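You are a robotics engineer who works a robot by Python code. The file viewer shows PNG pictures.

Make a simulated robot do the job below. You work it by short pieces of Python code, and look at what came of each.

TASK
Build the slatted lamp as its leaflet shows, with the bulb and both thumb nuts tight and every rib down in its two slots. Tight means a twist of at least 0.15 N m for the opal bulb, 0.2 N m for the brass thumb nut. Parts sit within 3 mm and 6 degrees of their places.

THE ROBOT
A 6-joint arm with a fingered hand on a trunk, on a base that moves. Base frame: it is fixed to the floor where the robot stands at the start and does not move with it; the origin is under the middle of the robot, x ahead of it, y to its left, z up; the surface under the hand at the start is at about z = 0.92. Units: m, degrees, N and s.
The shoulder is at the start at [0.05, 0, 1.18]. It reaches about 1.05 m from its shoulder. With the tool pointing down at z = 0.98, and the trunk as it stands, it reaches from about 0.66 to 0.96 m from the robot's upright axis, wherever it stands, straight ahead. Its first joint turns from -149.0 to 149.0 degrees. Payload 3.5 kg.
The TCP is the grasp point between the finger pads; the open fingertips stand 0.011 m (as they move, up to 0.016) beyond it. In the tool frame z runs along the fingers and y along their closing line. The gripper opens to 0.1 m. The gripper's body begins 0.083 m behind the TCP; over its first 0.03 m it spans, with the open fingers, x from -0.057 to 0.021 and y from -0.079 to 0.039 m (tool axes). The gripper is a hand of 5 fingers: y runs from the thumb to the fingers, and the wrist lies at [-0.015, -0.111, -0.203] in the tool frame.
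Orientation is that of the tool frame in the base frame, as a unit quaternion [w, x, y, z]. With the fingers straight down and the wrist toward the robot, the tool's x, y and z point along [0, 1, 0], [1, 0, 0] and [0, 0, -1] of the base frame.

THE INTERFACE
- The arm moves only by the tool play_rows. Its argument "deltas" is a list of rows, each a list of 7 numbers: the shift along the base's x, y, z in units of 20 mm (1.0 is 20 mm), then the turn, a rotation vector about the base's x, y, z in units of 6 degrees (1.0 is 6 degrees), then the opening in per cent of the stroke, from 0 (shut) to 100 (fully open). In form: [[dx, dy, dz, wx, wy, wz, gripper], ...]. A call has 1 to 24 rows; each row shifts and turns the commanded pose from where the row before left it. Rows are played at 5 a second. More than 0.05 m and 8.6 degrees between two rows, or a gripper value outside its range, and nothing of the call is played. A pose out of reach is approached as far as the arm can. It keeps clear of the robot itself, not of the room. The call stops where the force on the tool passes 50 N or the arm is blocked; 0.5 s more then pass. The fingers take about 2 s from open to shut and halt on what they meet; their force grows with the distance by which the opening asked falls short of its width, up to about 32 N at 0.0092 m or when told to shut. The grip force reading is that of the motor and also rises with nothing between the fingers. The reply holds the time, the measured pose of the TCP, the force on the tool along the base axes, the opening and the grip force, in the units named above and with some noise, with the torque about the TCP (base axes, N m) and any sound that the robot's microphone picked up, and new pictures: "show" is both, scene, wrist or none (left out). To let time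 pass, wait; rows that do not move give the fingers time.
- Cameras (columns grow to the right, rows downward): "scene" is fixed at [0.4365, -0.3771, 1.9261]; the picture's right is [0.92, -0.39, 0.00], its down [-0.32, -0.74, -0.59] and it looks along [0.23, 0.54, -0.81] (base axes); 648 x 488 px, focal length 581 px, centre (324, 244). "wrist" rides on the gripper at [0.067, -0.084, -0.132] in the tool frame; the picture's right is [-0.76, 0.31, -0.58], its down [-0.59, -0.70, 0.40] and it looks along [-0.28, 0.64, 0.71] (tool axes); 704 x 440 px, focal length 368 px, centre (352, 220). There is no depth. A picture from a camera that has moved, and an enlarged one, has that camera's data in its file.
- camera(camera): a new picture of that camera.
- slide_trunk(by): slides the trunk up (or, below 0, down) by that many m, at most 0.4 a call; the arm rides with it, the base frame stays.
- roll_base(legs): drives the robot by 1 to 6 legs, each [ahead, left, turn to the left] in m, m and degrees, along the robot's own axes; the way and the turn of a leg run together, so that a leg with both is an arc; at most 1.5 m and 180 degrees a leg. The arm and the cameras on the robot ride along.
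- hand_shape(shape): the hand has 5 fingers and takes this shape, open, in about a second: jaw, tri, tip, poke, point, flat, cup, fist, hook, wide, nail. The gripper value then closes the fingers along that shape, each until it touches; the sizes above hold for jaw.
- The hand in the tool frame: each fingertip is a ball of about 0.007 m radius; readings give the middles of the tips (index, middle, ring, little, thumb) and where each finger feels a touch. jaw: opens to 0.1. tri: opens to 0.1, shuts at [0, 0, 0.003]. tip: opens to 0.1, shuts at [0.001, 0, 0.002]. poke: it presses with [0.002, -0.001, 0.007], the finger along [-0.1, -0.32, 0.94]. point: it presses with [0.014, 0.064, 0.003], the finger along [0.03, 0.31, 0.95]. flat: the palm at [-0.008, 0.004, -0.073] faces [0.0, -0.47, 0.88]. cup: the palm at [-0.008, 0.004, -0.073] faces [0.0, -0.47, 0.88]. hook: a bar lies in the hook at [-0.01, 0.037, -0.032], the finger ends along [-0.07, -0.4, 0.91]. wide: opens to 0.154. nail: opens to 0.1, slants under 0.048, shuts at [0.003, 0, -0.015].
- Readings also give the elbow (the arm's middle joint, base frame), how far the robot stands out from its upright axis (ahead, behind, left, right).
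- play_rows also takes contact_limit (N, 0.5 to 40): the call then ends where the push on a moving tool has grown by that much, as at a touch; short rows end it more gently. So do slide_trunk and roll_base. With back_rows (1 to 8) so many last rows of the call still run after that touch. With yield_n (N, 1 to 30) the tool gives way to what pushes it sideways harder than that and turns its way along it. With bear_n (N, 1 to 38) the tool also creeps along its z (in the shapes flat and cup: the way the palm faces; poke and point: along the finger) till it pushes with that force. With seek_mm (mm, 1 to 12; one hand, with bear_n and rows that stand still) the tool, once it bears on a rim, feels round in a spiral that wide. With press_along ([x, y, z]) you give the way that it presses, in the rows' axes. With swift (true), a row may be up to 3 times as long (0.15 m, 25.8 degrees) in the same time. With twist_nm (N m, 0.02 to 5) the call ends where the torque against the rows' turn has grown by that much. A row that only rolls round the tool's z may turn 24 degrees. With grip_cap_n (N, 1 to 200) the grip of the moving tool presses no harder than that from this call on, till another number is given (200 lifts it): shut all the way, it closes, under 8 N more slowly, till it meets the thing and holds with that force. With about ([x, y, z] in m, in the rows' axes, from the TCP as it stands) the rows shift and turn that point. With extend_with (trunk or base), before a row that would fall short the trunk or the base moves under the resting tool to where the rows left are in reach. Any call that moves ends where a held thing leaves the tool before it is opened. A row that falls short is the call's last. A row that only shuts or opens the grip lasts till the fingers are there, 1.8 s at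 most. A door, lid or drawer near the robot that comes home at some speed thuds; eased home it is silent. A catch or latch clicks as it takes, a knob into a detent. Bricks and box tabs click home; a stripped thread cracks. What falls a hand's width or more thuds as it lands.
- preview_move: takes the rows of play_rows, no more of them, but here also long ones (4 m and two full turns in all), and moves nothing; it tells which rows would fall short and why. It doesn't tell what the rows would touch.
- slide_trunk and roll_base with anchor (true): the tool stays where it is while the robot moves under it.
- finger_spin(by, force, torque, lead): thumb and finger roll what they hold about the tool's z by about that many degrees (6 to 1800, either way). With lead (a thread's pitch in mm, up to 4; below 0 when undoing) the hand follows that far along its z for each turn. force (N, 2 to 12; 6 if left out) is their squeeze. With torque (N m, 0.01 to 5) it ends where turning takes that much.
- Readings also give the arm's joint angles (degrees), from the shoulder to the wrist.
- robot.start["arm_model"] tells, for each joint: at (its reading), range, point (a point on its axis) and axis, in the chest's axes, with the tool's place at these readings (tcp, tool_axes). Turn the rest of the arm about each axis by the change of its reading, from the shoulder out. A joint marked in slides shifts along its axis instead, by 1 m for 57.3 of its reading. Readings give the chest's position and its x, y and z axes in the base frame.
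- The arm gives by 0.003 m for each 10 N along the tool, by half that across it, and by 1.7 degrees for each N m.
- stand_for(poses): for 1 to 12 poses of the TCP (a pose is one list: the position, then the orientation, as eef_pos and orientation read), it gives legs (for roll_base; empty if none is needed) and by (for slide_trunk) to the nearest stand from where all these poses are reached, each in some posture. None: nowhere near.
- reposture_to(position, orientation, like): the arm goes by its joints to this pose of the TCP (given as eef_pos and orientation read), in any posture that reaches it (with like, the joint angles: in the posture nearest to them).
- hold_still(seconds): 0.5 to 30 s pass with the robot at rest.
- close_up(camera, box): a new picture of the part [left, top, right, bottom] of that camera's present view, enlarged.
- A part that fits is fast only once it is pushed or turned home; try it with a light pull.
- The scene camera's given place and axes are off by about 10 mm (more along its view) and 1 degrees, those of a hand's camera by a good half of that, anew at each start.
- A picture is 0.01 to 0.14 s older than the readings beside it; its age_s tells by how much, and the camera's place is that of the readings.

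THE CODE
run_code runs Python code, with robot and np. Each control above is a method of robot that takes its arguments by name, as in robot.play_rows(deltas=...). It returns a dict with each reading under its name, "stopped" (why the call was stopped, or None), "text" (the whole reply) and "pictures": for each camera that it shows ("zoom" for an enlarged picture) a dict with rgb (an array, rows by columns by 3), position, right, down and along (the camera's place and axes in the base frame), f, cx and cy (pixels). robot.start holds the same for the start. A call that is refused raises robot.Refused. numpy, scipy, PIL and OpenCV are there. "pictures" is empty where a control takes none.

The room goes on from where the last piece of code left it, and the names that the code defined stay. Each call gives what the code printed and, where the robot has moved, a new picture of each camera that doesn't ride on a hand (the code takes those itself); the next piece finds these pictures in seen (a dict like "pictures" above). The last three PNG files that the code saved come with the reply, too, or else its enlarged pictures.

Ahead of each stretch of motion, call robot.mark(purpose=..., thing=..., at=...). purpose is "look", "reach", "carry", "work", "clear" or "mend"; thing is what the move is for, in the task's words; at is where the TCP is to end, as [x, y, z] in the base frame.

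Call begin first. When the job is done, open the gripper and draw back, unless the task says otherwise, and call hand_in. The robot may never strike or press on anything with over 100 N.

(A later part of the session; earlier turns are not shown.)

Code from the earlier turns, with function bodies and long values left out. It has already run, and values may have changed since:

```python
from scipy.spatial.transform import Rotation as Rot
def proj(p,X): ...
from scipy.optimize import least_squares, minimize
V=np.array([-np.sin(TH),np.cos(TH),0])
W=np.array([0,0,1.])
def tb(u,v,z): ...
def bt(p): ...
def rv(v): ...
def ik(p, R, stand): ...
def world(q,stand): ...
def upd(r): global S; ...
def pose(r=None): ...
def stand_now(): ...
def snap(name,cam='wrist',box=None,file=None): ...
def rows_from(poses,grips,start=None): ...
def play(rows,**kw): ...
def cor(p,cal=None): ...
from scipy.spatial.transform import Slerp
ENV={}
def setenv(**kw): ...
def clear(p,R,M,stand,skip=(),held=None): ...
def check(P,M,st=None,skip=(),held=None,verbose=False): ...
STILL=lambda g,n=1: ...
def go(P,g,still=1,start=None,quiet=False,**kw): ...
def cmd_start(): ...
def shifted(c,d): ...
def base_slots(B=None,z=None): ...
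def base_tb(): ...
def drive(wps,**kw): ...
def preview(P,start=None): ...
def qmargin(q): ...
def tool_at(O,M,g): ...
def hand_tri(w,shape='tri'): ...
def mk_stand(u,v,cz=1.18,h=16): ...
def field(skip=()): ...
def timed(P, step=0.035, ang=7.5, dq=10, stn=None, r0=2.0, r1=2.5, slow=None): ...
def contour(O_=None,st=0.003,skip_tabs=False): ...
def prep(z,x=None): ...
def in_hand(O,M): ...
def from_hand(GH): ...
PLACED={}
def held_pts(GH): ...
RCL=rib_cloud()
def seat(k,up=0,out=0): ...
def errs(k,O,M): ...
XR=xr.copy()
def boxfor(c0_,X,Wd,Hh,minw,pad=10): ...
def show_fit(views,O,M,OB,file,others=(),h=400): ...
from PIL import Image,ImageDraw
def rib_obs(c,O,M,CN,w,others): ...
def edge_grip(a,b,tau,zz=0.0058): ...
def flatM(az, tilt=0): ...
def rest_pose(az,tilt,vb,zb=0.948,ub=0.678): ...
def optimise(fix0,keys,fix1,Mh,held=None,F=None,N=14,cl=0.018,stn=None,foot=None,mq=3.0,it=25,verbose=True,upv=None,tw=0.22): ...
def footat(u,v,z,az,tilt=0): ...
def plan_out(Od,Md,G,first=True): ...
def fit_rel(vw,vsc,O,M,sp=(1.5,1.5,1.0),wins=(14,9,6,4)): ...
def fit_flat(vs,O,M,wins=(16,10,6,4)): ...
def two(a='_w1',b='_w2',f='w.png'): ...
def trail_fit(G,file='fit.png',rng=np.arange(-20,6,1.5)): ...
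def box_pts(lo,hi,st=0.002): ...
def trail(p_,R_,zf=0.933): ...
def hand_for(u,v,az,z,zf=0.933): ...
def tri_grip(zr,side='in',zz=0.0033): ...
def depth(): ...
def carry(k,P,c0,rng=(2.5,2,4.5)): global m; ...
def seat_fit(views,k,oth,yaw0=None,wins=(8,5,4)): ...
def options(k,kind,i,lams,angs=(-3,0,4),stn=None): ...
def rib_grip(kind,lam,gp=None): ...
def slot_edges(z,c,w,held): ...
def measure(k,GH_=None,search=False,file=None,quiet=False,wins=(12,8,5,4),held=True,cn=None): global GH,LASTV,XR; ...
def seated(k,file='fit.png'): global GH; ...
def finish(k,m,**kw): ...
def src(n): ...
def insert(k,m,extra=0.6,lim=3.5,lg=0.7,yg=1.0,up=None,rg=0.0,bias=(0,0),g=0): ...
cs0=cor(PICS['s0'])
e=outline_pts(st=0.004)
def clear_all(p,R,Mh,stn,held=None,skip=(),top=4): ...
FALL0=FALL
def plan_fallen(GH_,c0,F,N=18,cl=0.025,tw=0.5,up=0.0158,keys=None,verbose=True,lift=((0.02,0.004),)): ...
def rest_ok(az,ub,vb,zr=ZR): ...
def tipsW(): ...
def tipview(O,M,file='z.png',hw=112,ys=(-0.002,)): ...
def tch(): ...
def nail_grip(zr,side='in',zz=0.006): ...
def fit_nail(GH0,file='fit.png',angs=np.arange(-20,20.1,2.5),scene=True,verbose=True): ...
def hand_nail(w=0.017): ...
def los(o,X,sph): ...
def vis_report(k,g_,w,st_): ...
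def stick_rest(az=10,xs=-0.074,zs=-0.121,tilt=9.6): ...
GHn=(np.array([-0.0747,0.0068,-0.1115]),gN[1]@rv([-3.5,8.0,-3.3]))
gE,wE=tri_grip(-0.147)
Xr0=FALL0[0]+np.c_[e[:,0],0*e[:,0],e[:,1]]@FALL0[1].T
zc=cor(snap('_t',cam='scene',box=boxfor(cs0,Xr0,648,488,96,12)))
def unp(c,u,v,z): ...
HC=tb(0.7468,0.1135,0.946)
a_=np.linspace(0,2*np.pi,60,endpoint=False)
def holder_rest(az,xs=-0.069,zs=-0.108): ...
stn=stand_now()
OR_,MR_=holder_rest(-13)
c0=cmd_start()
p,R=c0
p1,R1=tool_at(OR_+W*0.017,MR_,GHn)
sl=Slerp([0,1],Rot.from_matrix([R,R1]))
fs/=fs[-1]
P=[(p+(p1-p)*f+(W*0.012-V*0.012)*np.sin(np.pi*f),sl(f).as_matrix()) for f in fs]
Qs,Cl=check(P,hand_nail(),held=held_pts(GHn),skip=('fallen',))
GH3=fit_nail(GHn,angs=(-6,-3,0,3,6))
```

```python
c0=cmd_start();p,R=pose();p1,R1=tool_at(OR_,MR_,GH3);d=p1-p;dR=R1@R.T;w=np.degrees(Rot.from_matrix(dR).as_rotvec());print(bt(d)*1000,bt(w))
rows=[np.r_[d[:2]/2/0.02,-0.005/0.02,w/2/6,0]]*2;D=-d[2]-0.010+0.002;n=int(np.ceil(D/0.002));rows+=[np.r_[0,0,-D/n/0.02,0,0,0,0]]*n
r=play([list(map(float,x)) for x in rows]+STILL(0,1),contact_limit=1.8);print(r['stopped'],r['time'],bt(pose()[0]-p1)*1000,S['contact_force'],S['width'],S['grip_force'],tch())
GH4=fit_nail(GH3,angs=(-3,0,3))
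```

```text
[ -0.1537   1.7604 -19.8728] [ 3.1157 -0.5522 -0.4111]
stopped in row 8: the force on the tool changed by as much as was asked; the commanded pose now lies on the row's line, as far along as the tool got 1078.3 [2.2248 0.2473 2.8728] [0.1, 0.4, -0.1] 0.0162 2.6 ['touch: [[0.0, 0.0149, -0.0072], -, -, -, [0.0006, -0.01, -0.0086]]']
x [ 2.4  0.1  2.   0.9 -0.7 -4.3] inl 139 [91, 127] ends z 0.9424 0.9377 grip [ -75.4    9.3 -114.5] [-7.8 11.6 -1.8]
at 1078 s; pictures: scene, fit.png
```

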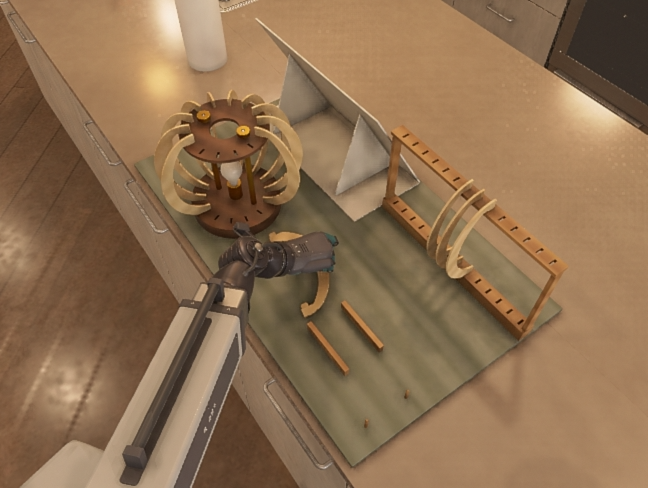

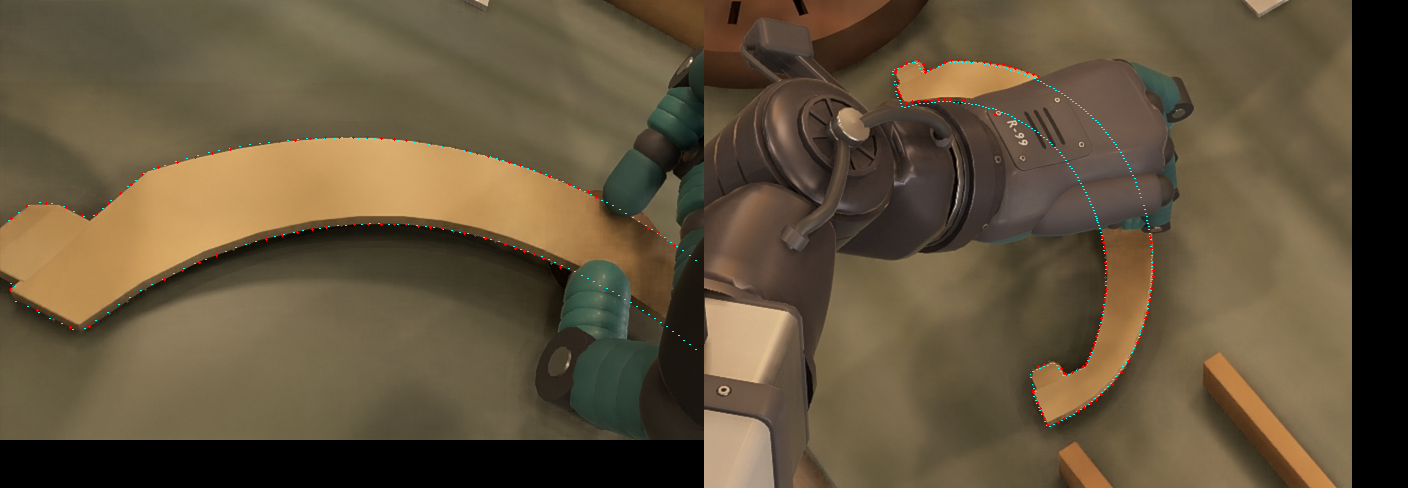

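```python
r=play(STILL(34,2));print(r['stopped'],r['time'],S['width'],tch(),[l for l in r['text'].split('\n') if l.startswith('sound')])
O,M=from_hand(GH4);cw=cor(snap('_w'));Xr=OR_+np.c_[e[:,0],0*e[:,0],e[:,1]]@MR_.T
def fit_rest(O,M,file='fit.png',prior=(2,1.0,2,1,2,1.5),sp=(1.3,1.3,1.0),wins=(16,10,6,4),lim=-0.11):
    cw=cor(snap('_w'));Xr=O+np.c_[e[:,0],0*e[:,0],e[:,1]]@M.T;uv=proj(cw,Xr);vis=(uv[:,0]>0)&(uv[:,0]<704)&(uv[:,1]>0)&(uv[:,1]<440)&(e[:,1]<lim)
    V_=[prep(snap('_w1',box=boxfor(cw,Xr[vis],704,440,200,30))),prep(snap('_s1',cam='scene',box=boxfor(cs0,Xr,648,488,96,14)))]
    CN=contour();x=np.zeros(9);oth=list(PLACED.values());piv=np.array([-0.065,0,-0.12])
    def poses(x):
        M2=M@rv(x[3:6]);O2=O+M@(piv+x[:3]/1000)-M2@piv;return [(O2+x[6:]/1000,M2),(O2,M2)]
    for w in wins:
        OB=[rib_obs(c,*pz,CN,w,oth) for c,pz in zip(V_,poses(x))]
        s=least_squares(lambda x:np.concatenate([((proj(c,pz[0]+X@pz[1].T)-E)*G).sum(1)/0.8 for c,pz,(X,G,E,_) in zip(V_,poses(x),OB)]+[x/np.r_[prior,sp]*3]),x,loss='cauchy' if w<7 else 'soft_l1',f_scale=1.5);x=s.x
    (Oh,Mh),(Ow,Mw)=poses(x);print('x',x[:6].round(1),'hand-side shift',bt(x[6:]).round(1),[len(o[0]) for o in OB],np.median(abs(s.fun)).round(2),'ends z',Ow[2].round(4),(Ow+Mw@np.array([0,0,-0.212]))[2].round(4))
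    if file:
        V2=[V_[0],dict(V_[1],position=V_[1]['position']+x[6:]/1000)];show_fit(V2,Oh,Mh,OB,file)
    return Oh,Mh,Ow
Oh,Mh,Ow=fit_rest(OR_,MR_,prior=(4,1,4,1,3,1.5))
```

```text
None 1080.2 0.0341 [] []
x [-1.1 -2.  -0.  -0.6 -0.2  0.2] hand-side shift [-1.  -1.1  0. ] [93, 125] 0.62 ends z 0.9334 0.9356
at 1080 s; pictures: scene, fit.png
```

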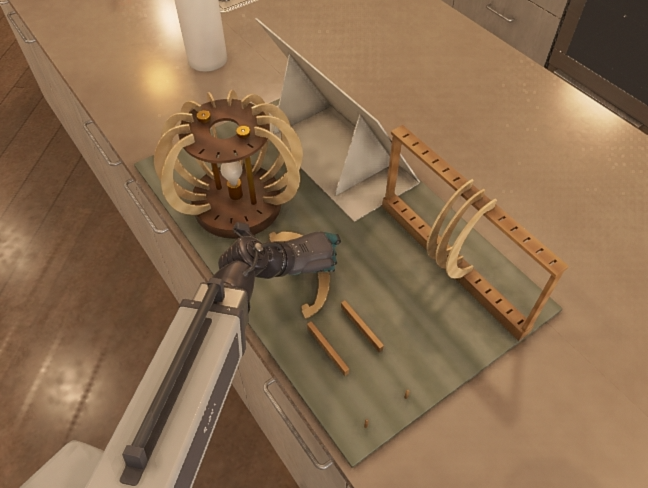

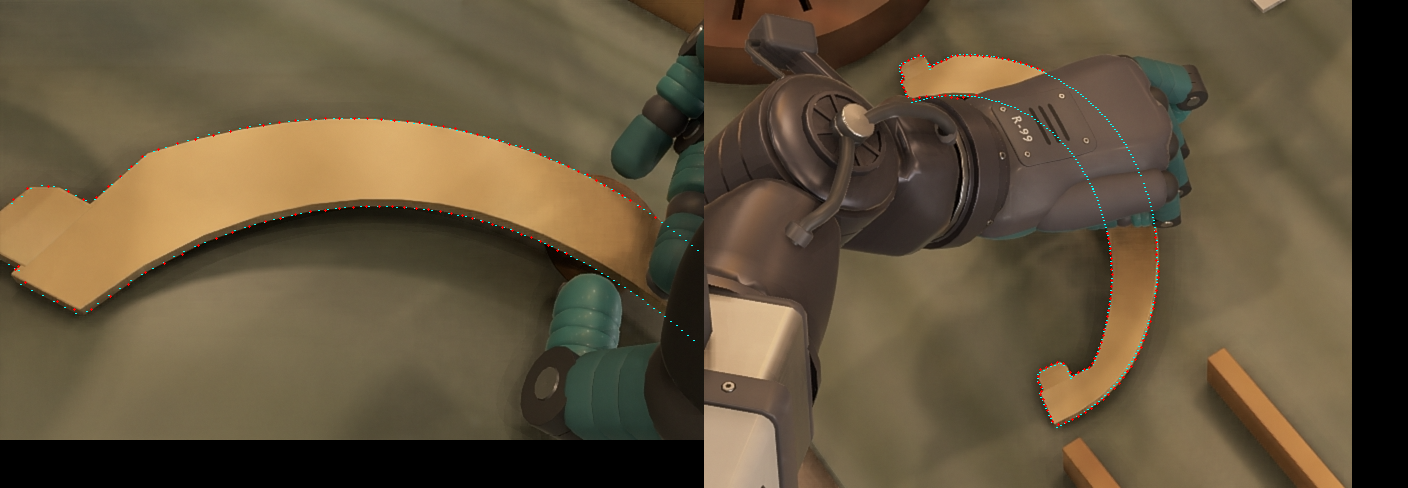

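```python
Ores=Ow-W*0.0013;Mres=Mh;setenv(fallen=Ores+RCL@Mres.T)
pg,Rg=tool_at(Ores,Mres,gE);c0=cmd_start();p,R=c0;p1=pg-Rg[:,2]*0.024
sl=Slerp([0,1],Rot.from_matrix([R,Rg]));print(np.degrees(Rot.from_matrix(Rg@R.T).magnitude()),bt(p),bt(p1))
P=[(p-R[:,2]*0.006,R),(p-R[:,2]*0.018+(p1-p)*np.array([0.1,0.1,0]),sl(0.1).as_matrix())]+[(np.r_[(p+(p1-p)*f)[:2],z],sl(f).as_matrix()) for f,z in ((0.38,p1[2]-0.004),(0.67,p1[2]),(0.9,p1[2]),(1,p1[2]))]
print([clear(*P_,hand_nail(0.036),stn,('mat','counter')) for P_ in P],clear_all(p1,Rg,hand_tri(0.1),stn),preview(P,c0)['text'][:24])
r=go(P,34,still=0,start=c0)
r=upd(robot.hand_shape(shape='tri'))
r=play(STILL(32,2));print(r['time'],r['width'],np.array(S['fingertips'])[[0,1,4]]*1000)
Oh,Mh,Ow=fit_rest(Ores,Mres,prior=(3,0.7,3,0.5,2,1.0))
```

```text
22.07521628262009 [0.7377 0.121  0.9414] [0.7323 0.1609 0.9754]
[(0.0081, 'fallen', 'f11'), (0.0179, 'fallen', 'f02'), (0.0274, 'fallen', 't2'), (0.0325, 'fallen', 't2'), (0.0337, 'fallen', 't2'), (0.0341, 'fallen', 't2')] [(22, 'mat', 't2'), (28, 'counter', 't2'), (42, 'fallen', 'f12'), (52, 'holder', 'f12')] every row is in reach
fi
t 1081.9 stop None at [0.7314 0.1606 0.9747] err mm [-0.9 -0.3 -0.7] deg [ 0.02  0.16 -0.06] F [ 0.   0.1 -0.4] w 0.0341 gf 0.0
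1085.1 0.0326 [[  9.   23.5   4. ]
 [ -8.8  22.6   4.3]
 [  0.3 -25.1   2.6]]
x [-0.6 -1.6  0.2 -0.1  0.1 -0.3] hand-side shift [-0.4  0.1 -0. ] [81, 136] 0.69 ends z 0.9338 0.9365
at 1085 s; pictures: scene, fit.png
```

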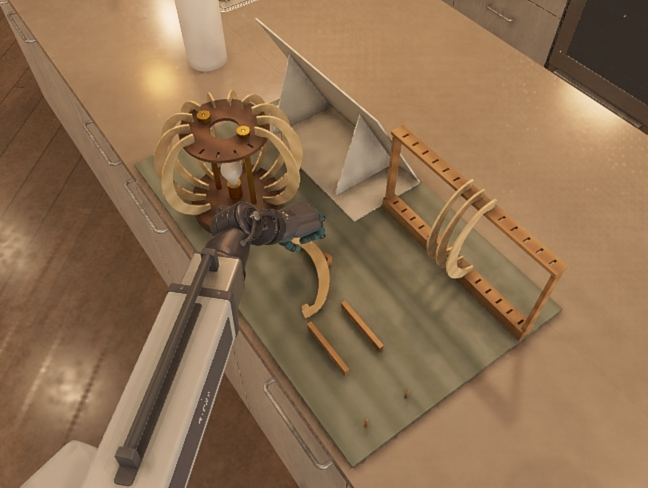

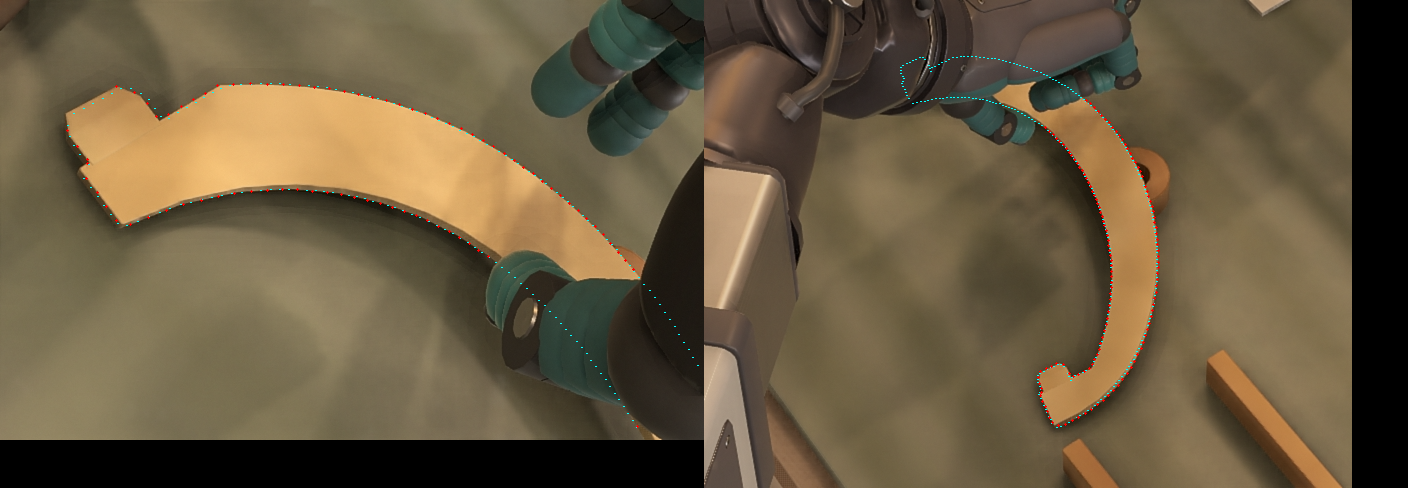

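```python
az=np.degrees(np.arctan2(*bt(-Mh[:,0])[[1,0]]));Mres=flatM(az,12.6);cpt=Oh+Mh@np.array([-0.066,0,-0.15]);Ores=cpt-Mres@np.array([-0.066,0,-0.15]);dz=0.9328-Ores[2];print(az,dz);Ores=Ores+W*dz+tb(0.45,0.3,0)*-dz
pg,Rg=tool_at(Ores,Mres,gE);pg=pg+Rg[:,2]*0.0004;print(bt(pg));c0=cmd_start()
P=[(pg-Rg[:,2]*h,Rg) for h in (0.019,0.013,0.008,0.004,0.0015,0)]
r=go(P,[32]*6,still=1,start=((c0[0]+pose()[0])/2,c0[1]),contact_limit=3);print(tch())
if not r['stopped']:
    r=play(STILL(23,2),grip_cap_n=4);print(r['time'],r['width'],r['grip_force'],np.array(S['fingertips'])[[0,1,4]]*1000,tch())
tipview(Ores,Mres)
```

```text
-12.926170161870552 -0.0029245346793037585
[0.7388 0.1607 0.9503]
t 1086.8 stop None at [0.7387 0.1615 0.9507] err mm [-0.1  0.9  0.4] deg [ 0.   -0.07 -0.36] F [-0.2  0.1  0.2] w 0.0326 gf 0.1
[]
1088.1 0.0231 0.1 [[  9.4  18.8   4.3]
 [ -8.8  19.2   4.3]
 [  0.3 -20.    2.7]] []
at 1088 s; pictures: scene, z.png
```

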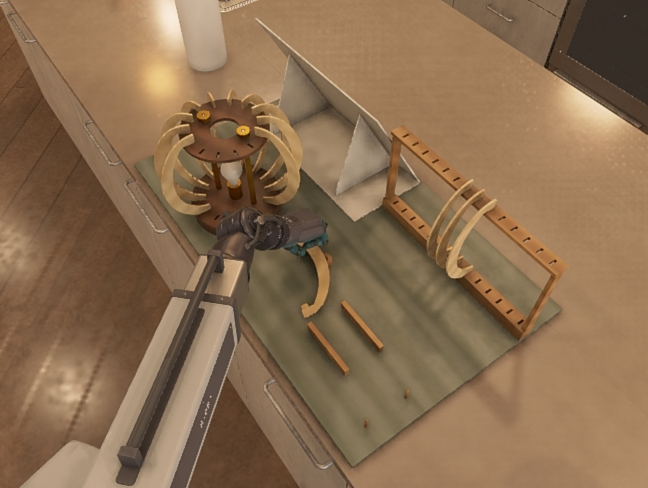

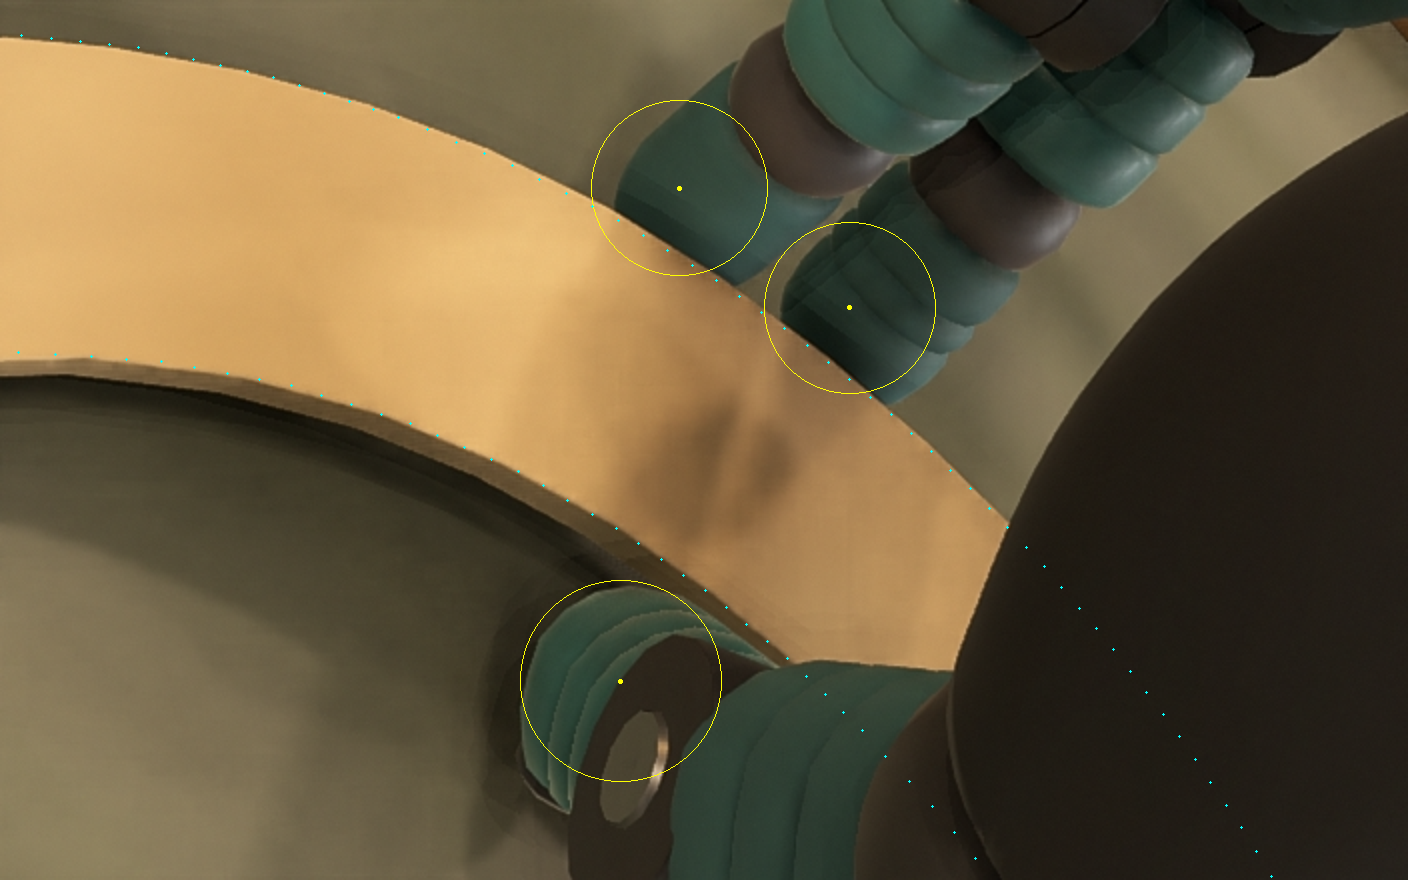

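```python
R=pose()[1];r=play([list(map(float,np.r_[(R[:,2]*0.0007+R[:,1]*0.0004)/0.02,0,0,0,19]))]+STILL(19,1),grip_cap_n=7);print(r['time'],r['width'],r['grip_force'],np.array(S['fingertips'])[[0,1,4]]*1000,tch())
r=play(STILL(0,2));print(r['time'],r['width'],r['grip_force'],S['contact_force'],np.array(S['fingertips'])[[0,1,4]]*1000,tch())
tipview(Ores,Mres)
```

```text
1089.0 0.0194 3.8 [[  8.6  17.6   3.7]
 [ -8.9  17.    4.4]
 [ -0.6 -16.8   2.5]] ['touch: [[0.0074, 0.012, 0.0037], [-0.008, 0.0116, 0.0037], -, -, [-0.0001, -0.0108, 0.003]]']
1089.9 0.019 7.1 [-1.0, -0.1, 0.7] [[  8.9  16.3   4.7]
 [ -8.9  17.    4.4]
 [ -0.6 -16.8   2.5]] ['touch: [[0.009, 0.0114, 0.0034], [-0.0097, 0.0105, 0.0038], -, -, [-0.0001, -0.0123, 0.0029]]']
at 1090 s; pictures: scene, z.png
```

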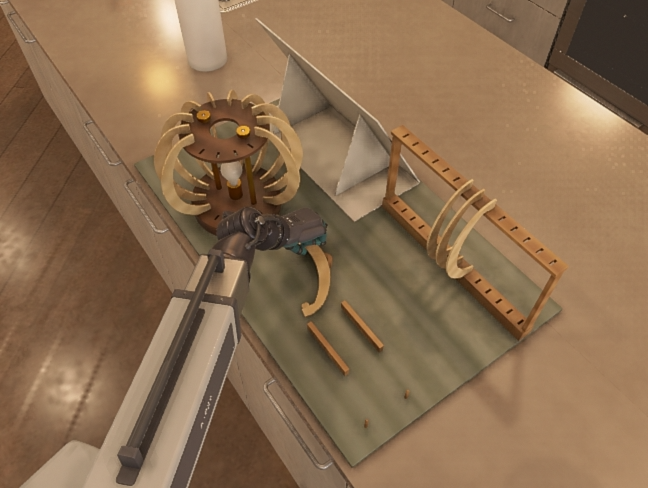

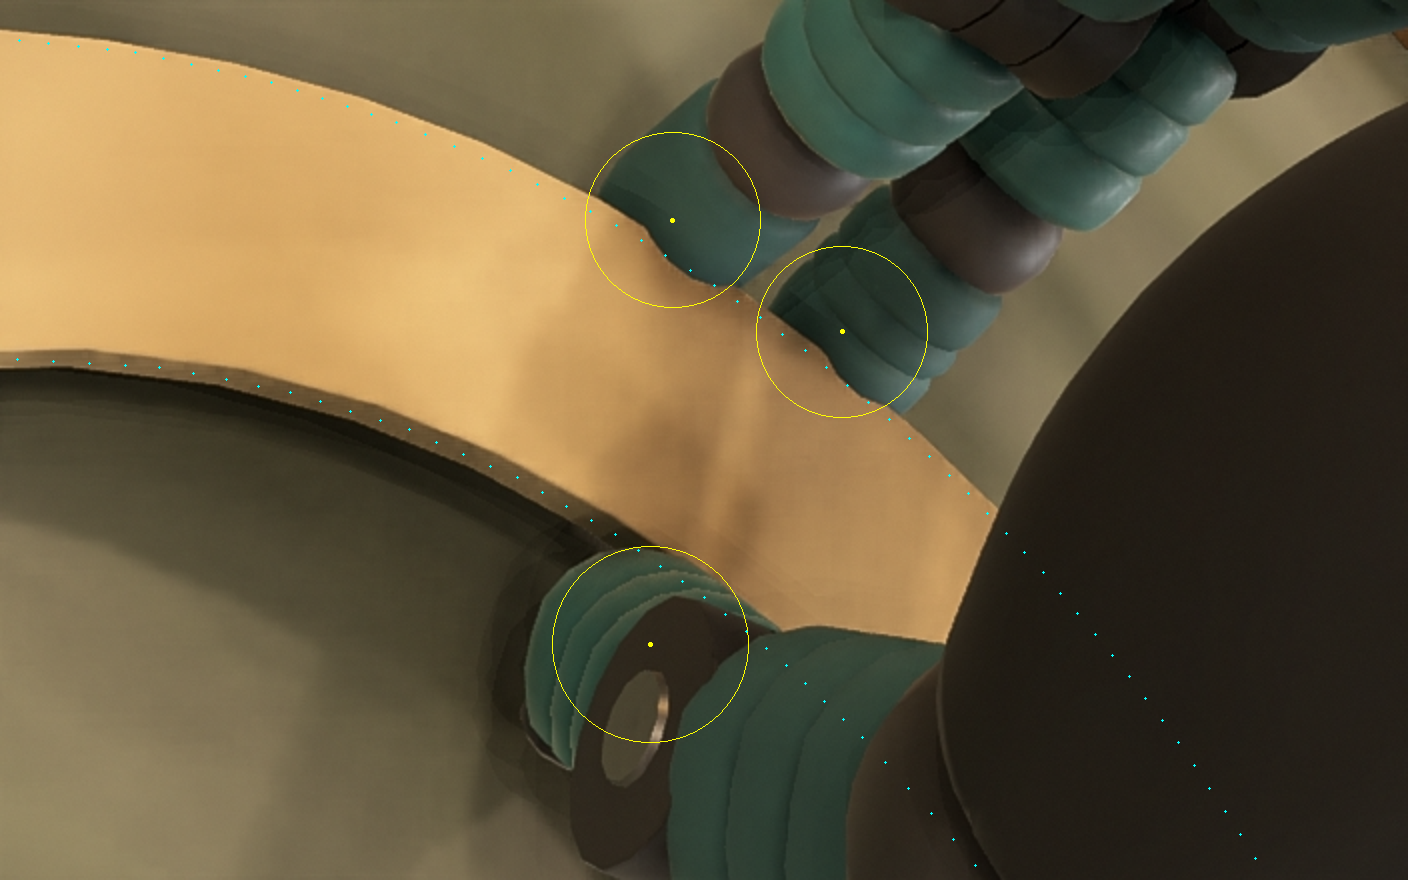

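```python
GHE=in_hand(Ores+Mres[:,0]*-0.0008,Mres);GHE=(np.array([GHE[0][0],-0.0026,GHE[0][2]]),GHE[1]);GH=GHE;print(GHE[0],S['joint angles'])
setenv(fallen=None);F=field()
c0=cmd_start();p,R=c0
ax=np.cross(Mres[:,0],W);ax/=np.linalg.norm(ax)
PL=[(p+W*0.004,R),(p+W*0.013,R),(p+W*0.026,R),(p+W*0.038,R),(p+W*0.044,R)]
b0=base_tb();dv=-0.345-b0[1];st2=mk_stand(0.165,-0.345,1.209,16);pd=PL[-1][0]+V*dv
def plan_up(GH_,c0,st_,N=14,cl=0.028,up=0.0158,verbose=True,zk=1.03):
    tgt=[tool_at(*seat(7,0.026,0.018),GH_),tool_at(*seat(7,up,0.0005),GH_)]
    q0=ik(*c0,st_)[0];q1=ik(*tgt[0],st_)[0];K=[]
    for f,uv in ((0.25,(0.72,0.08)),(0.5,(0.68,0.10)),(0.75,(0.61,0.16)),(0.92,(0.55,0.24))):
        _,R_=world(q0+(q1-q0)*f,st_);K.append((tb(*uv,zk+0.03*np.sin(np.pi*f)),R_))
    Pw,Q,cst=optimise([c0],K,tgt,hand_tri(0.02),held_pts(GH_),F,N=N,stn=st_,foot=(np.array([0,0,0.])-GH_[0])@GH_[1],cl=cl,verbose=False,upv=GH_[1][2],tw=1.5,it=30,mq=5)
    P=timed(Pw,step=0.03,ang=7.8,dq=11,r1=3.5,stn=st_);Qs,Cl=check(P,hand_tri(0.02),st=st_,held=held_pts(GH_))
    if verbose:
        for (p_,R_),q,c in zip(P,Qs,Cl):
            M_=R_@GH_[1].T;print(bt(p_),'top',bt(p_-M_@GH_[0]).round(2),'n',bt(M_[:,1]).round(2),q.round(0)[[0,1,3,4,5,6]],round(qmargin(q)),int(c[0]*1000),c[1:])
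    return P,cst
P2,cst=plan_up(GHE,(pd,R),st2);print(cst,len(P2))
```

```text
[-0.0679 -0.0026 -0.1517] [-29.5, 81.2, 0.0, 3.8, -41.3, -48.5, 53.7]
n 26 qmin [ -29.1   80.7    3.3  -37.6 -105.5   50.5] qmax [-22.5  93.6  14.3  74.  -53.1 149.4] dq 5.8 clear (0.0047, 'ring', 'held') at 25
[0.7385 0.072  0.9951] top [ 0.64 -0.06  0.98] n [ 0.19 -0.04 -0.98] [-29.  86.   3. -38. -53.  51.] 13 30 ('sticks', 'held')
[0.7349 0.0776 0.9992] top [ 0.63 -0.05  0.98] n [ 0.13  0.01 -0.99] [-29.  88.   4. -34. -56.  52.] 15 35 ('sticks', 'held')
[0.7299 0.0851 1.0043] top [ 0.61 -0.03  0.99] n [ 0.05  0.07 -1.  ] [-29.  89.   4. -29. -60.  55.] 17 41 ('sticks', 'held')
[0.7246 0.0924 1.0088] top [ 0.59 -0.01  1.  ] n [-0.03  0.13 -0.99] [-28.  90.   5. -24. -64.  58.] 19 47 ('sticks', 'held')
[0.719  0.0997 1.013 ] top [0.58 0.01 1.01] n [-0.1   0.2  -0.97] [-28.  91.   5. -19. -67.  61.] 21 51 ('sticks', 'held')
[0.7129 0.107  1.0167] top [0.57 0.03 1.02] n [-0.18  0.27 -0.95] [-27.  92.   6. -14. -71.  64.] 23 55 ('holder', 'f12')
[0.7064 0.1144 1.02  ] top [0.56 0.04 1.03] n [-0.24  0.34 -0.91] [-26.  93.   6.  -9. -74.  68.] 25 56 ('holder', 'f11')
[0.6993 0.122  1.023 ] top [0.55 0.06 1.05] n [-0.3   0.4  -0.86] [-25.  93.   7.  -5. -77.  71.] 27 57 ('holder', 'f11')
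[0.6917 0.1297 1.0257] top [0.54 0.08 1.06] n [-0.36  0.47 -0.81] [-25.  94.   7.   0. -80.  75.] 29 59 ('holder', 'f11')
[0.6834 0.1377 1.0283] top [0.53 0.1  1.08] n [-0.4   0.53 -0.75] [-24.  94.   8.   5. -83.  79.] 30 60 ('L11', 'held')
[0.6745 0.1459 1.0308] top [0.52 0.11 1.1 ] n [-0.44  0.59 -0.68] [-23.  93.   8.  10. -85.  83.] 30 57 ('L11', 'held')
[0.665  0.1545 1.0332] top [0.52 0.13 1.11] n [-0.47  0.64 -0.61] [-23.  93.   8.  15. -88.  88.] 27 55 ('L11', 'held')
[0.6546 0.1635 1.0359] top [0.52 0.15 1.13] n [-0.49  0.69 -0.54] [-23.  93.   9.  20. -90.  92.] 25 54 ('L11', 'held')
[0.6438 0.1728 1.0387] top [0.52 0.16 1.15] n [-0.5   0.73 -0.46] [-22.  92.   9.  25. -92.  97.] 23 55 ('L11', 'held')
[0.632  0.1828 1.042 ] top [0.52 0.18 1.17] n [-0.51  0.77 -0.39] [-22.  91.   9.  30. -94. 102.] 21 58 ('L11', 'held')
[0.6197 0.1932 1.0455] top [0.52 0.19 1.18] n [-0.51  0.8  -0.33] [-23.  91.   9.  36. -96. 108.] 19 61 ('slA', 'held')
[0.607  0.204  1.0495] top [0.53 0.21 1.2 ] n [-0.5   0.82 -0.26] [-23.  90.  10.  41. -98. 113.] 17 55 ('slA', 'held')
[0.5937 0.2156 1.054 ] top [0.54 0.22 1.21] n [-0.49  0.84 -0.2 ] [-23.  89.  10.  46. -99. 119.] 16 53 ('slA', 'held')
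[0.5805 0.2278 1.0585] top [0.54 0.24 1.22] n [-0.48  0.86 -0.15] [ -24.   88.   10.   51. -101.  124.] 14 53 ('slA', 'held')
[0.5677 0.2405 1.0627] top [0.55 0.25 1.23] n [-0.47  0.88 -0.11] [ -25.   87.   10.   56. -102.  130.] 13 54 ('L11', 'cam')
[0.5561 0.2538 1.0653] top [0.56 0.27 1.23] n [-0.46  0.88 -0.07] [ -26.   86.   11.   62. -103.  136.] 12 52 ('L11', 'cam')
[0.5473 0.2677 1.0655] top [0.57 0.29 1.23] n [-0.45  0.89 -0.03] [ -27.   85.   11.   67. -104.  142.] 11 47 ('base', 'held')
[0.5442 0.2822 1.0576] top [0.59 0.31 1.21] n [-0.44  0.9  -0.01] [ -27.   83.   12.   72. -105.  147.] 10 31 ('base', 'held')
[0.5501 0.2923 1.0438] top [0.61 0.33 1.2 ] n [-0.44  0.9  -0.  ] [ -27.   81.   13.   74. -105.  149.] 10 12 ('ring', 'held')
[0.5601 0.297  1.0376] top [0.62 0.33 1.19] n [-0.44  0.9  -0.  ] [ -27.   81.   14.   74. -105.  149.] 10 6 ('ring', 'held')
[0.5638 0.2982 1.036 ] top [0.62 0.33 1.19] n [-0.44  0.9  -0.  ] [ -27.   81.   14.   74. -105.  149.] 10 4 ('ring', 'held')
8.809011030461654 26
at 1090 s; pictures: scene
```

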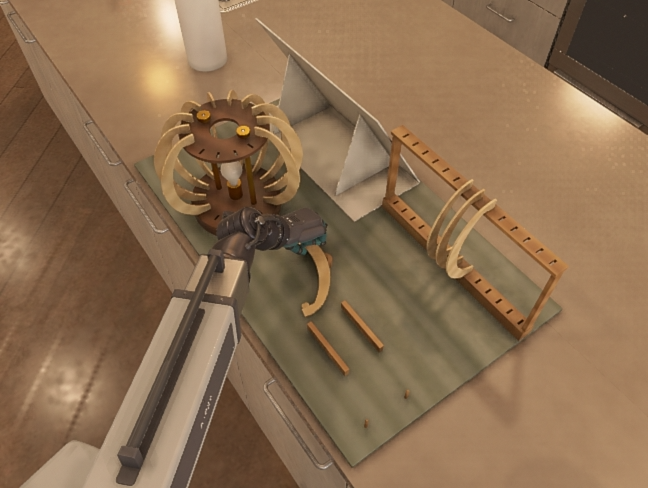

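```python
robot.mark(purpose='carry',thing='rib',at=list(map(float,tool_at(*seat(7),GHE)[0])))
r=go(PL,0,still=1,start=c0);print(np.array(S['fingertips'])[[0,1,4]]*1000,tch())
Oh,Mh,Ow=fit_rest(*from_hand(GHE),prior=(1,0.7,1.5,5,3,4));GH5=in_hand(Oh,Mh);print((GH5[0]*1000).round(1),np.degrees(Rot.from_matrix(GHE[1].T@GH5[1]).as_rotvec()).round(1))
tipview(Oh,Mh)
```

```text
t 1091.4 stop None at [0.7397 0.1602 0.9934] err mm [-0.1 -0.8 -0.6] deg [-0.08 -0.09 -0.07] F [-0.2  0.4 -0.4] w 0.019 gf 7.0
[[  8.9  16.3   4.7]
 [ -8.9  17.    4.4]
 [ -0.6 -16.8   2.5]] ['touch: [[0.0092, 0.011, 0.0038], [-0.0084, 0.0102, 0.0039], -, -, [0.0007, -0.0109, 0.0026]]']
x [-1.4 -3.3  0.4 -1.   0.1 -1.6] hand-side shift [-1.3  1.  -0. ] [65, 124] 0.86 ends z 0.9794 0.9827
[ -68.     1.4 -151.4] [-1.1 -1.5 -0.1]
at 1091 s; pictures: scene, fit.png, z.png
```

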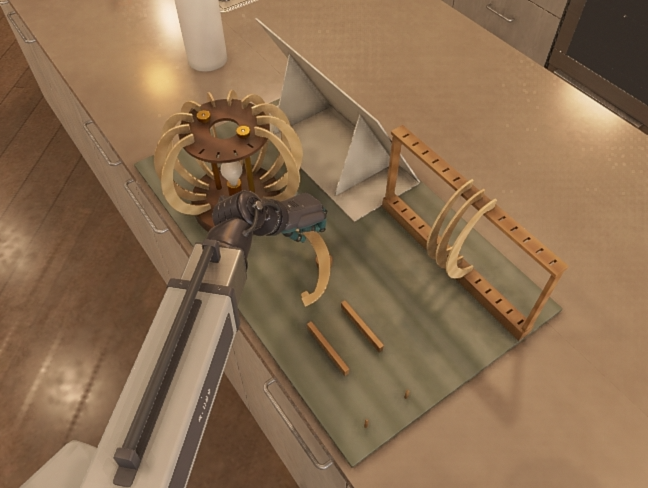

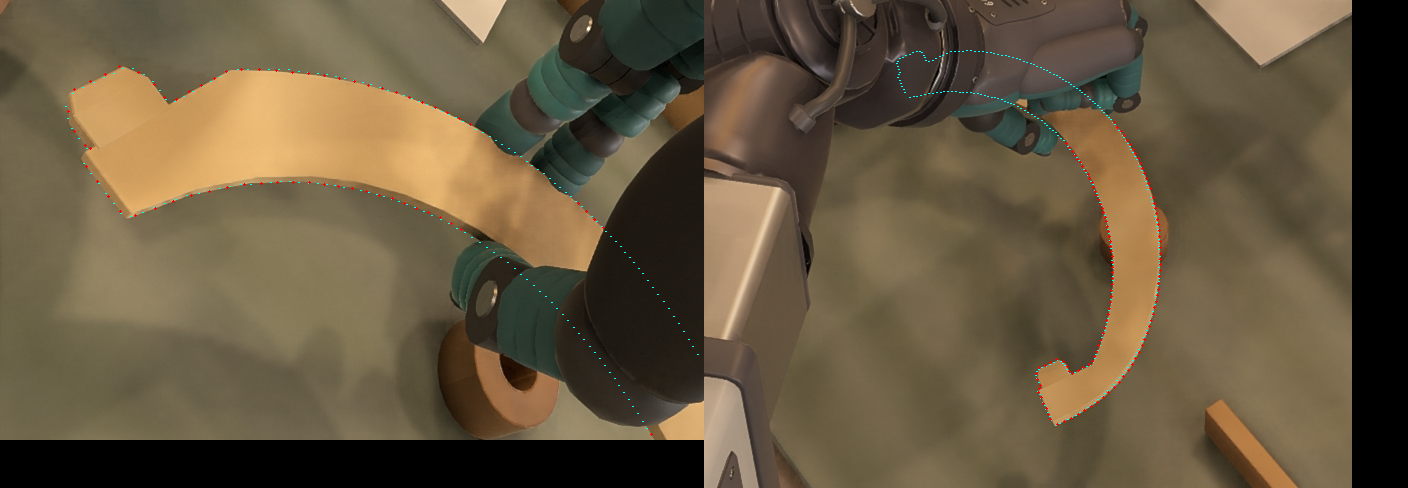

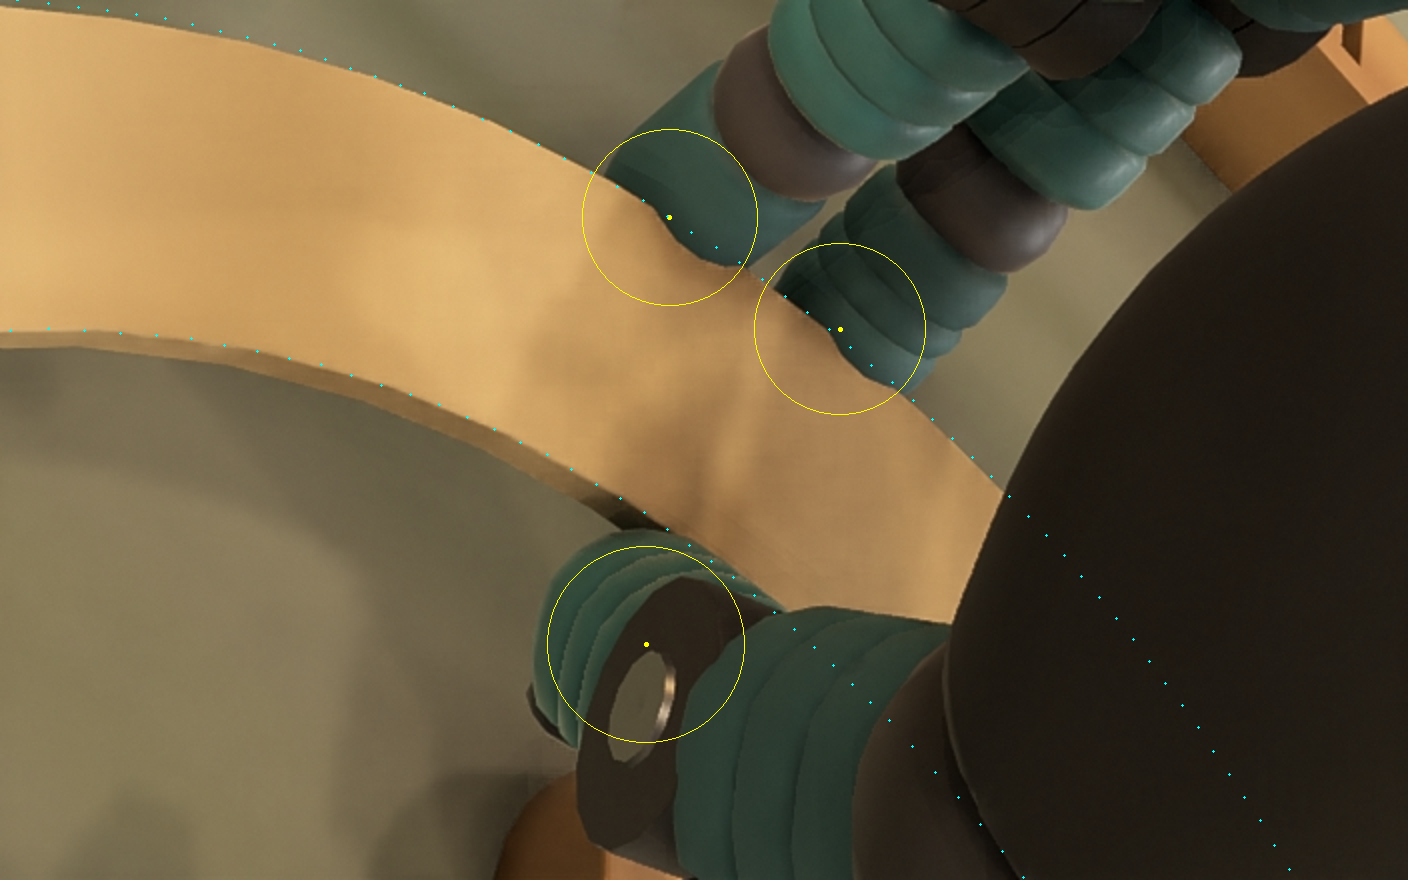

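```python
GH=(GHE[0],GHE[1]@rv([-0.5,-1.2,0]))
r=drive([(0.165,-0.345,16)]);print(bt(pose()[0]),tch())
c0=cmd_start();P2,cst=plan_up(GH,c0,stand_now(),verbose=False,up=0.024)
tgt=tool_at(*seat(7,0.024,0.012),GH);P2=P2[:-3]+[tgt]
Qs,Cl=check(P2,hand_tri(0.02),held=held_pts(GH));print([int(c[0]*1000) for c in Cl],[round(qmargin(q)) for q in Qs],[ (bt(P2[i][0]-P2[i-1][0])*1000).round(0).tolist() for i in (-3,-2,-1)])
t=preview(P2[-24:] if len(P2)<=24 else P2[1:-8:2]+P2[-8:],c0)['text'];print(t[:30],len(P2))
```

```text
t 1092.9 None base [ 0.164 -0.351 16.   ] want (0.165, -0.345, 16) w 0.019 gf 7.1 ['touch: [[0.0092, 0.0117, 0.0043], [-0.0091, 0.0104, 0.004], -, -, [-0.0001, -0.011, 0.0031]]']
[0.7383 0.0739 0.9939] ['touch: [[0.0092, 0.0117, 0.0043], [-0.0091, 0.0104, 0.004], -, -, [-0.0001, -0.011, 0.0031]]']
n 26 qmin [ -29.6   81.     3.6  -37.9 -106.4   50.7] qmax [-22.8  93.4  14.6  74.6 -53.2 148.8] dq 5.8 clear (0.0129, 'ring', 'held') at 25
n 24 qmin [ -29.6   81.     3.6  -37.9 -106.1   50.7] qmax [-22.8  93.4  14.   74.6 -53.2 148.7] dq 5.8 clear (0.0135, 'ring', 'held') at 23
[28, 33, 39, 44, 48, 54, 55, 56, 58, 60, 57, 55, 55, 56, 59, 58, 54, 52, 53, 51, 49, 46, 31, 13] [14, 16, 18, 20, 22, 24, 26, 28, 29, 31, 30, 27, 25, 23, 21, 19, 17, 16, 14, 13, 12, 11, 10, 9] [[-8.0, 13.0, 0.0], [-3.0, 13.0, -7.0], [9.0, 11.0, -12.0]]
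every row is in reach
fingerti 24
at 1093 s; pictures: scene
```

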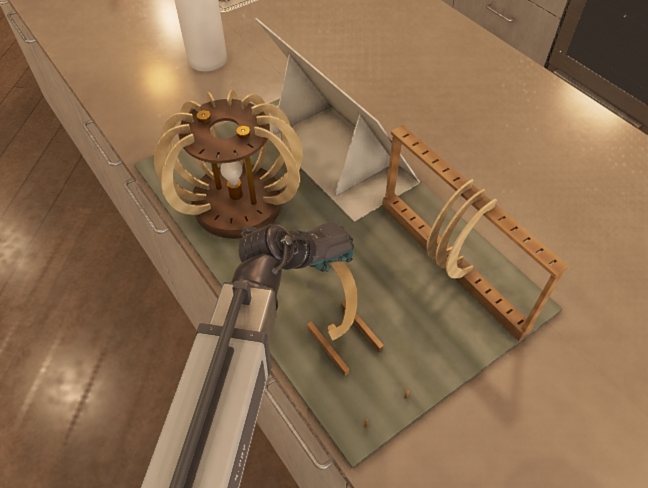

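```python
a,b=P2[-2],P2[-1];P3=P2[:-1]+[(a[0]+(b[0]-a[0])*f,Slerp([0,1],Rot.from_matrix([a[1],b[1]]))(f).as_matrix()) for f in (0.55,0.87,1.0)]
rows=rows_from(P3,[0]*len(P3),c0)+STILL(0,2)
r=play(rows[:14]);print(r['stopped'],r['time'],r['width'],r['grip_force'],tch())
assert not r['stopped'] and r['width']>0.015
r=play(rows[14:]);print(r['stopped'],r['time'],r['width'],r['grip_force'],tch(),S['joint angles'])
a=snap('_s',cam='scene',box=[120,70,340,236]);b=snap('_w')
im=Image.new('RGB',(648+704,488));im.paste(Image.fromarray(np.asarray(a['rgb'])),(0,0));im.paste(Image.fromarray(np.asarray(b['rgb'])),(648,0));dr=ImageDraw.Draw(im)
O,M=from_hand(GH);Xr=O+np.c_[e[:,0],0*e[:,0],e[:,1]]@M.T
for c,dx in ((cor(a),0),(cor(b),648)):
    for q in proj(c,Xr):
        if 0<q[0]<(648 if dx==0 else 704): dr.point((q[0]+dx,q[1]),fill=(0,255,255))
im.save('z.png')
```

```text
None 1096.0 0.019 6.9 ['touch: [[0.0091, 0.0111, 0.0033], [-0.009, 0.0117, 0.0038], -, -, [-0.0008, -0.0106, 0.0033]]']
None 1099.3 0.019 7.1 ['touch: [[0.0086, 0.0116, 0.0037], [-0.0089, 0.0108, 0.0045], -, -, [0.0005, -0.0112, 0.0036]]'] [-27.2, 81.0, 0.0, 13.9, 74.5, -105.9, 148.8]
at 1099 s; pictures: scene, z.png
```

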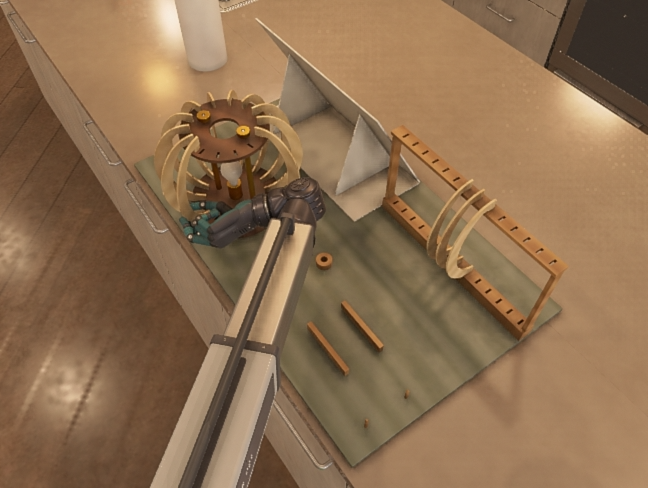

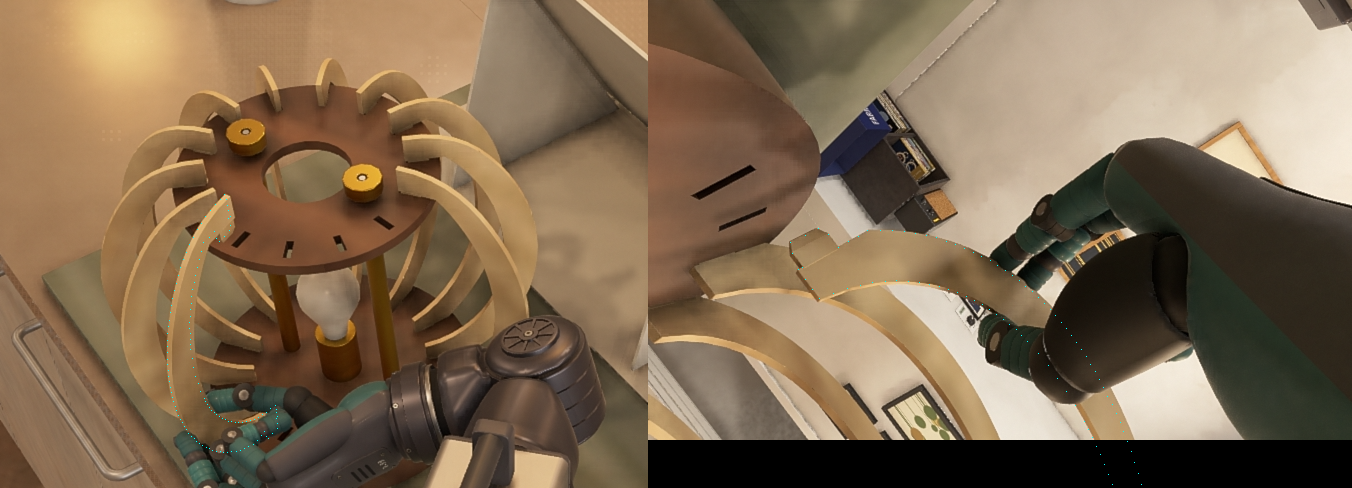

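```python
def measureE(k=7,file='fit.png',wins=(9,6,4),GH_=None,cn=None,sb=(0,0),prior=(1.2,1.5,1.2,1.5,1.5,2.5)):
    global GH,XR,LASTV
    O,M=from_hand(GH if GH_ is None else GH_);oth=[o for j,o in PLACED.items() if j!=k];cw=cor(snap('_w'));p,R=pose();bs=base_slots()[0];Xr=O+np.c_[e[:,0],0*e[:,0],e[:,1]]@M.T
    zb=snap('_wb',box=boxfor(cw,np.r_[bs[[k,k+1]],Xr[e[:,1]<-0.205]],704,440,200,25));z1=snap('_w1',box=boxfor(cw,Xr[e[:,1]<-0.145],704,440,200,18))
    s1=snap('_s1',cam='scene',box=boxfor(cs0,Xr[e[:,1]>-0.07],648,488,72,8));s2=snap('_s2',cam='scene',box=boxfor(cs0,Xr[e[:,1]<-0.05],648,488,96,6))
    views=[prep(zb),prep(z1),prep(s1),prep(s2)];wc=[cor(zb),cor(z1)];CN=contour(cn);SP=np.array([1.3,1.3,1.0,0.18,0.18,0.25]);piv=np.array([-0.068,0,-0.152]);x=np.zeros(13)
    def ribp(x):
        M2=M@rv(x[3:6]);return O+M@(piv+x[:3]/1000)-M2@piv,M2
    def cams(x,bias=True):
        ray=(O+M@np.array([-0.03,0,-0.2])-cw['position']);ray/=np.linalg.norm(ray);d=x[6:12]+np.r_[ray*x[12]*bias,0,0,0]
        return [dict(v,**{kk:shifted(c_,d)[kk] for kk in ('position','right','down','along')}) for v,c_ in zip(views,wc)]+views[2:]
    for w in (14,)+tuple(wins):
        cb=cams(x,False)[0];o2=slot_edges(zb,cb,min(w,9)*1.3,ribp(x))[1];OO=[np.array([o[i] for o in o2]) for i in range(3)]
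        OB=[rib_obs(c,*ribp(x),CN,min(w,wins[0]),oth) for c in cams(x)]
        def f(x):
            O2,M2=ribp(x);r_=[((proj(c,O2+X@M2.T)-E)*G).sum(1)/(1.2 if c['wrist'] else 0.8) for c,(X,G,E,_) in zip(cams(x),OB)]
            if len(o2): r_.append(((proj(cams(x,False)[0],OO[0])-OO[1])*OO[2]).sum(1)/0.6)
            r_=np.concatenate(r_);r_=np.sign(r_)*np.sqrt(2.25*np.log1p(r_**2/2.25)) if w<7 else np.sign(r_)*np.sqrt(4.5*(np.sqrt(1+r_**2/2.25)-1))
            return np.r_[r_,x[:6]/np.array(prior)*3,x[6:12]/SP*3,(x[12]-2.5)/1.0*3,(x[:3]-M.T@x[6:9])/1.0*3]
        s=least_squares(f,x);x=s.x
    O2,M2=ribp(x);XR=x[6:12];vv=cams(x);LASTV=(vv,O2,M2,OB);pr=p+XR[:3]/1000+(rv(XR[3:])-np.eye(3))@(p-cw['position']);GH=(M2.T@(pr-O2),M2.T@rv(XR[3:])@R)
    print('slots',len(o2),'shift',bt(XR[:3]).round(1),bt(XR[3:]).round(2),'bias',x[12].round(1),'x',x[:6].round(1),[len(o[0]) for o in OB],'med',np.median(abs(s.fun)).round(2),'grip',(GH[0]*1000).round(1))
    if file:
        show_fit(vv,O2,M2,OB,file,h=400);im=Image.open(file).convert('RGB');dr=ImageDraw.Draw(im);cb=cams(x,False)[0]
        for j in (k,k+1):
            Os,Ms=seat(j);C=bs[j]
            for q in proj(cb,np.array([C+Ms@np.array([a*0.0073,b*0.0024,0]) for a,b in ((1,1),(1,-1),(-1,-1),(-1,1))])): dr.ellipse([q[0]-2,q[1]-2,q[0]+2,q[1]+2],fill=(0,255,0))
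        im.save(file)
    return (O2,M2)+errs(k,O2,M2)+(pr,)
m=measureE()
```

```text
slots 0 shift [0.4 0.2 0. ] [ 0.02 -0.05  0.01] bias 2.4 x [ 0.4 -0.   0.2  0.8 -0.1  0. ] [35, 47, 90, 86] med 0.49 grip [ -67.9   -2.6 -152. ]
top (in,side,up) [-12.8  -1.6  23.6] foot [-12.1   0.6  23.6] yaw -0.2
at 1099 s; pictures: fit.png
```

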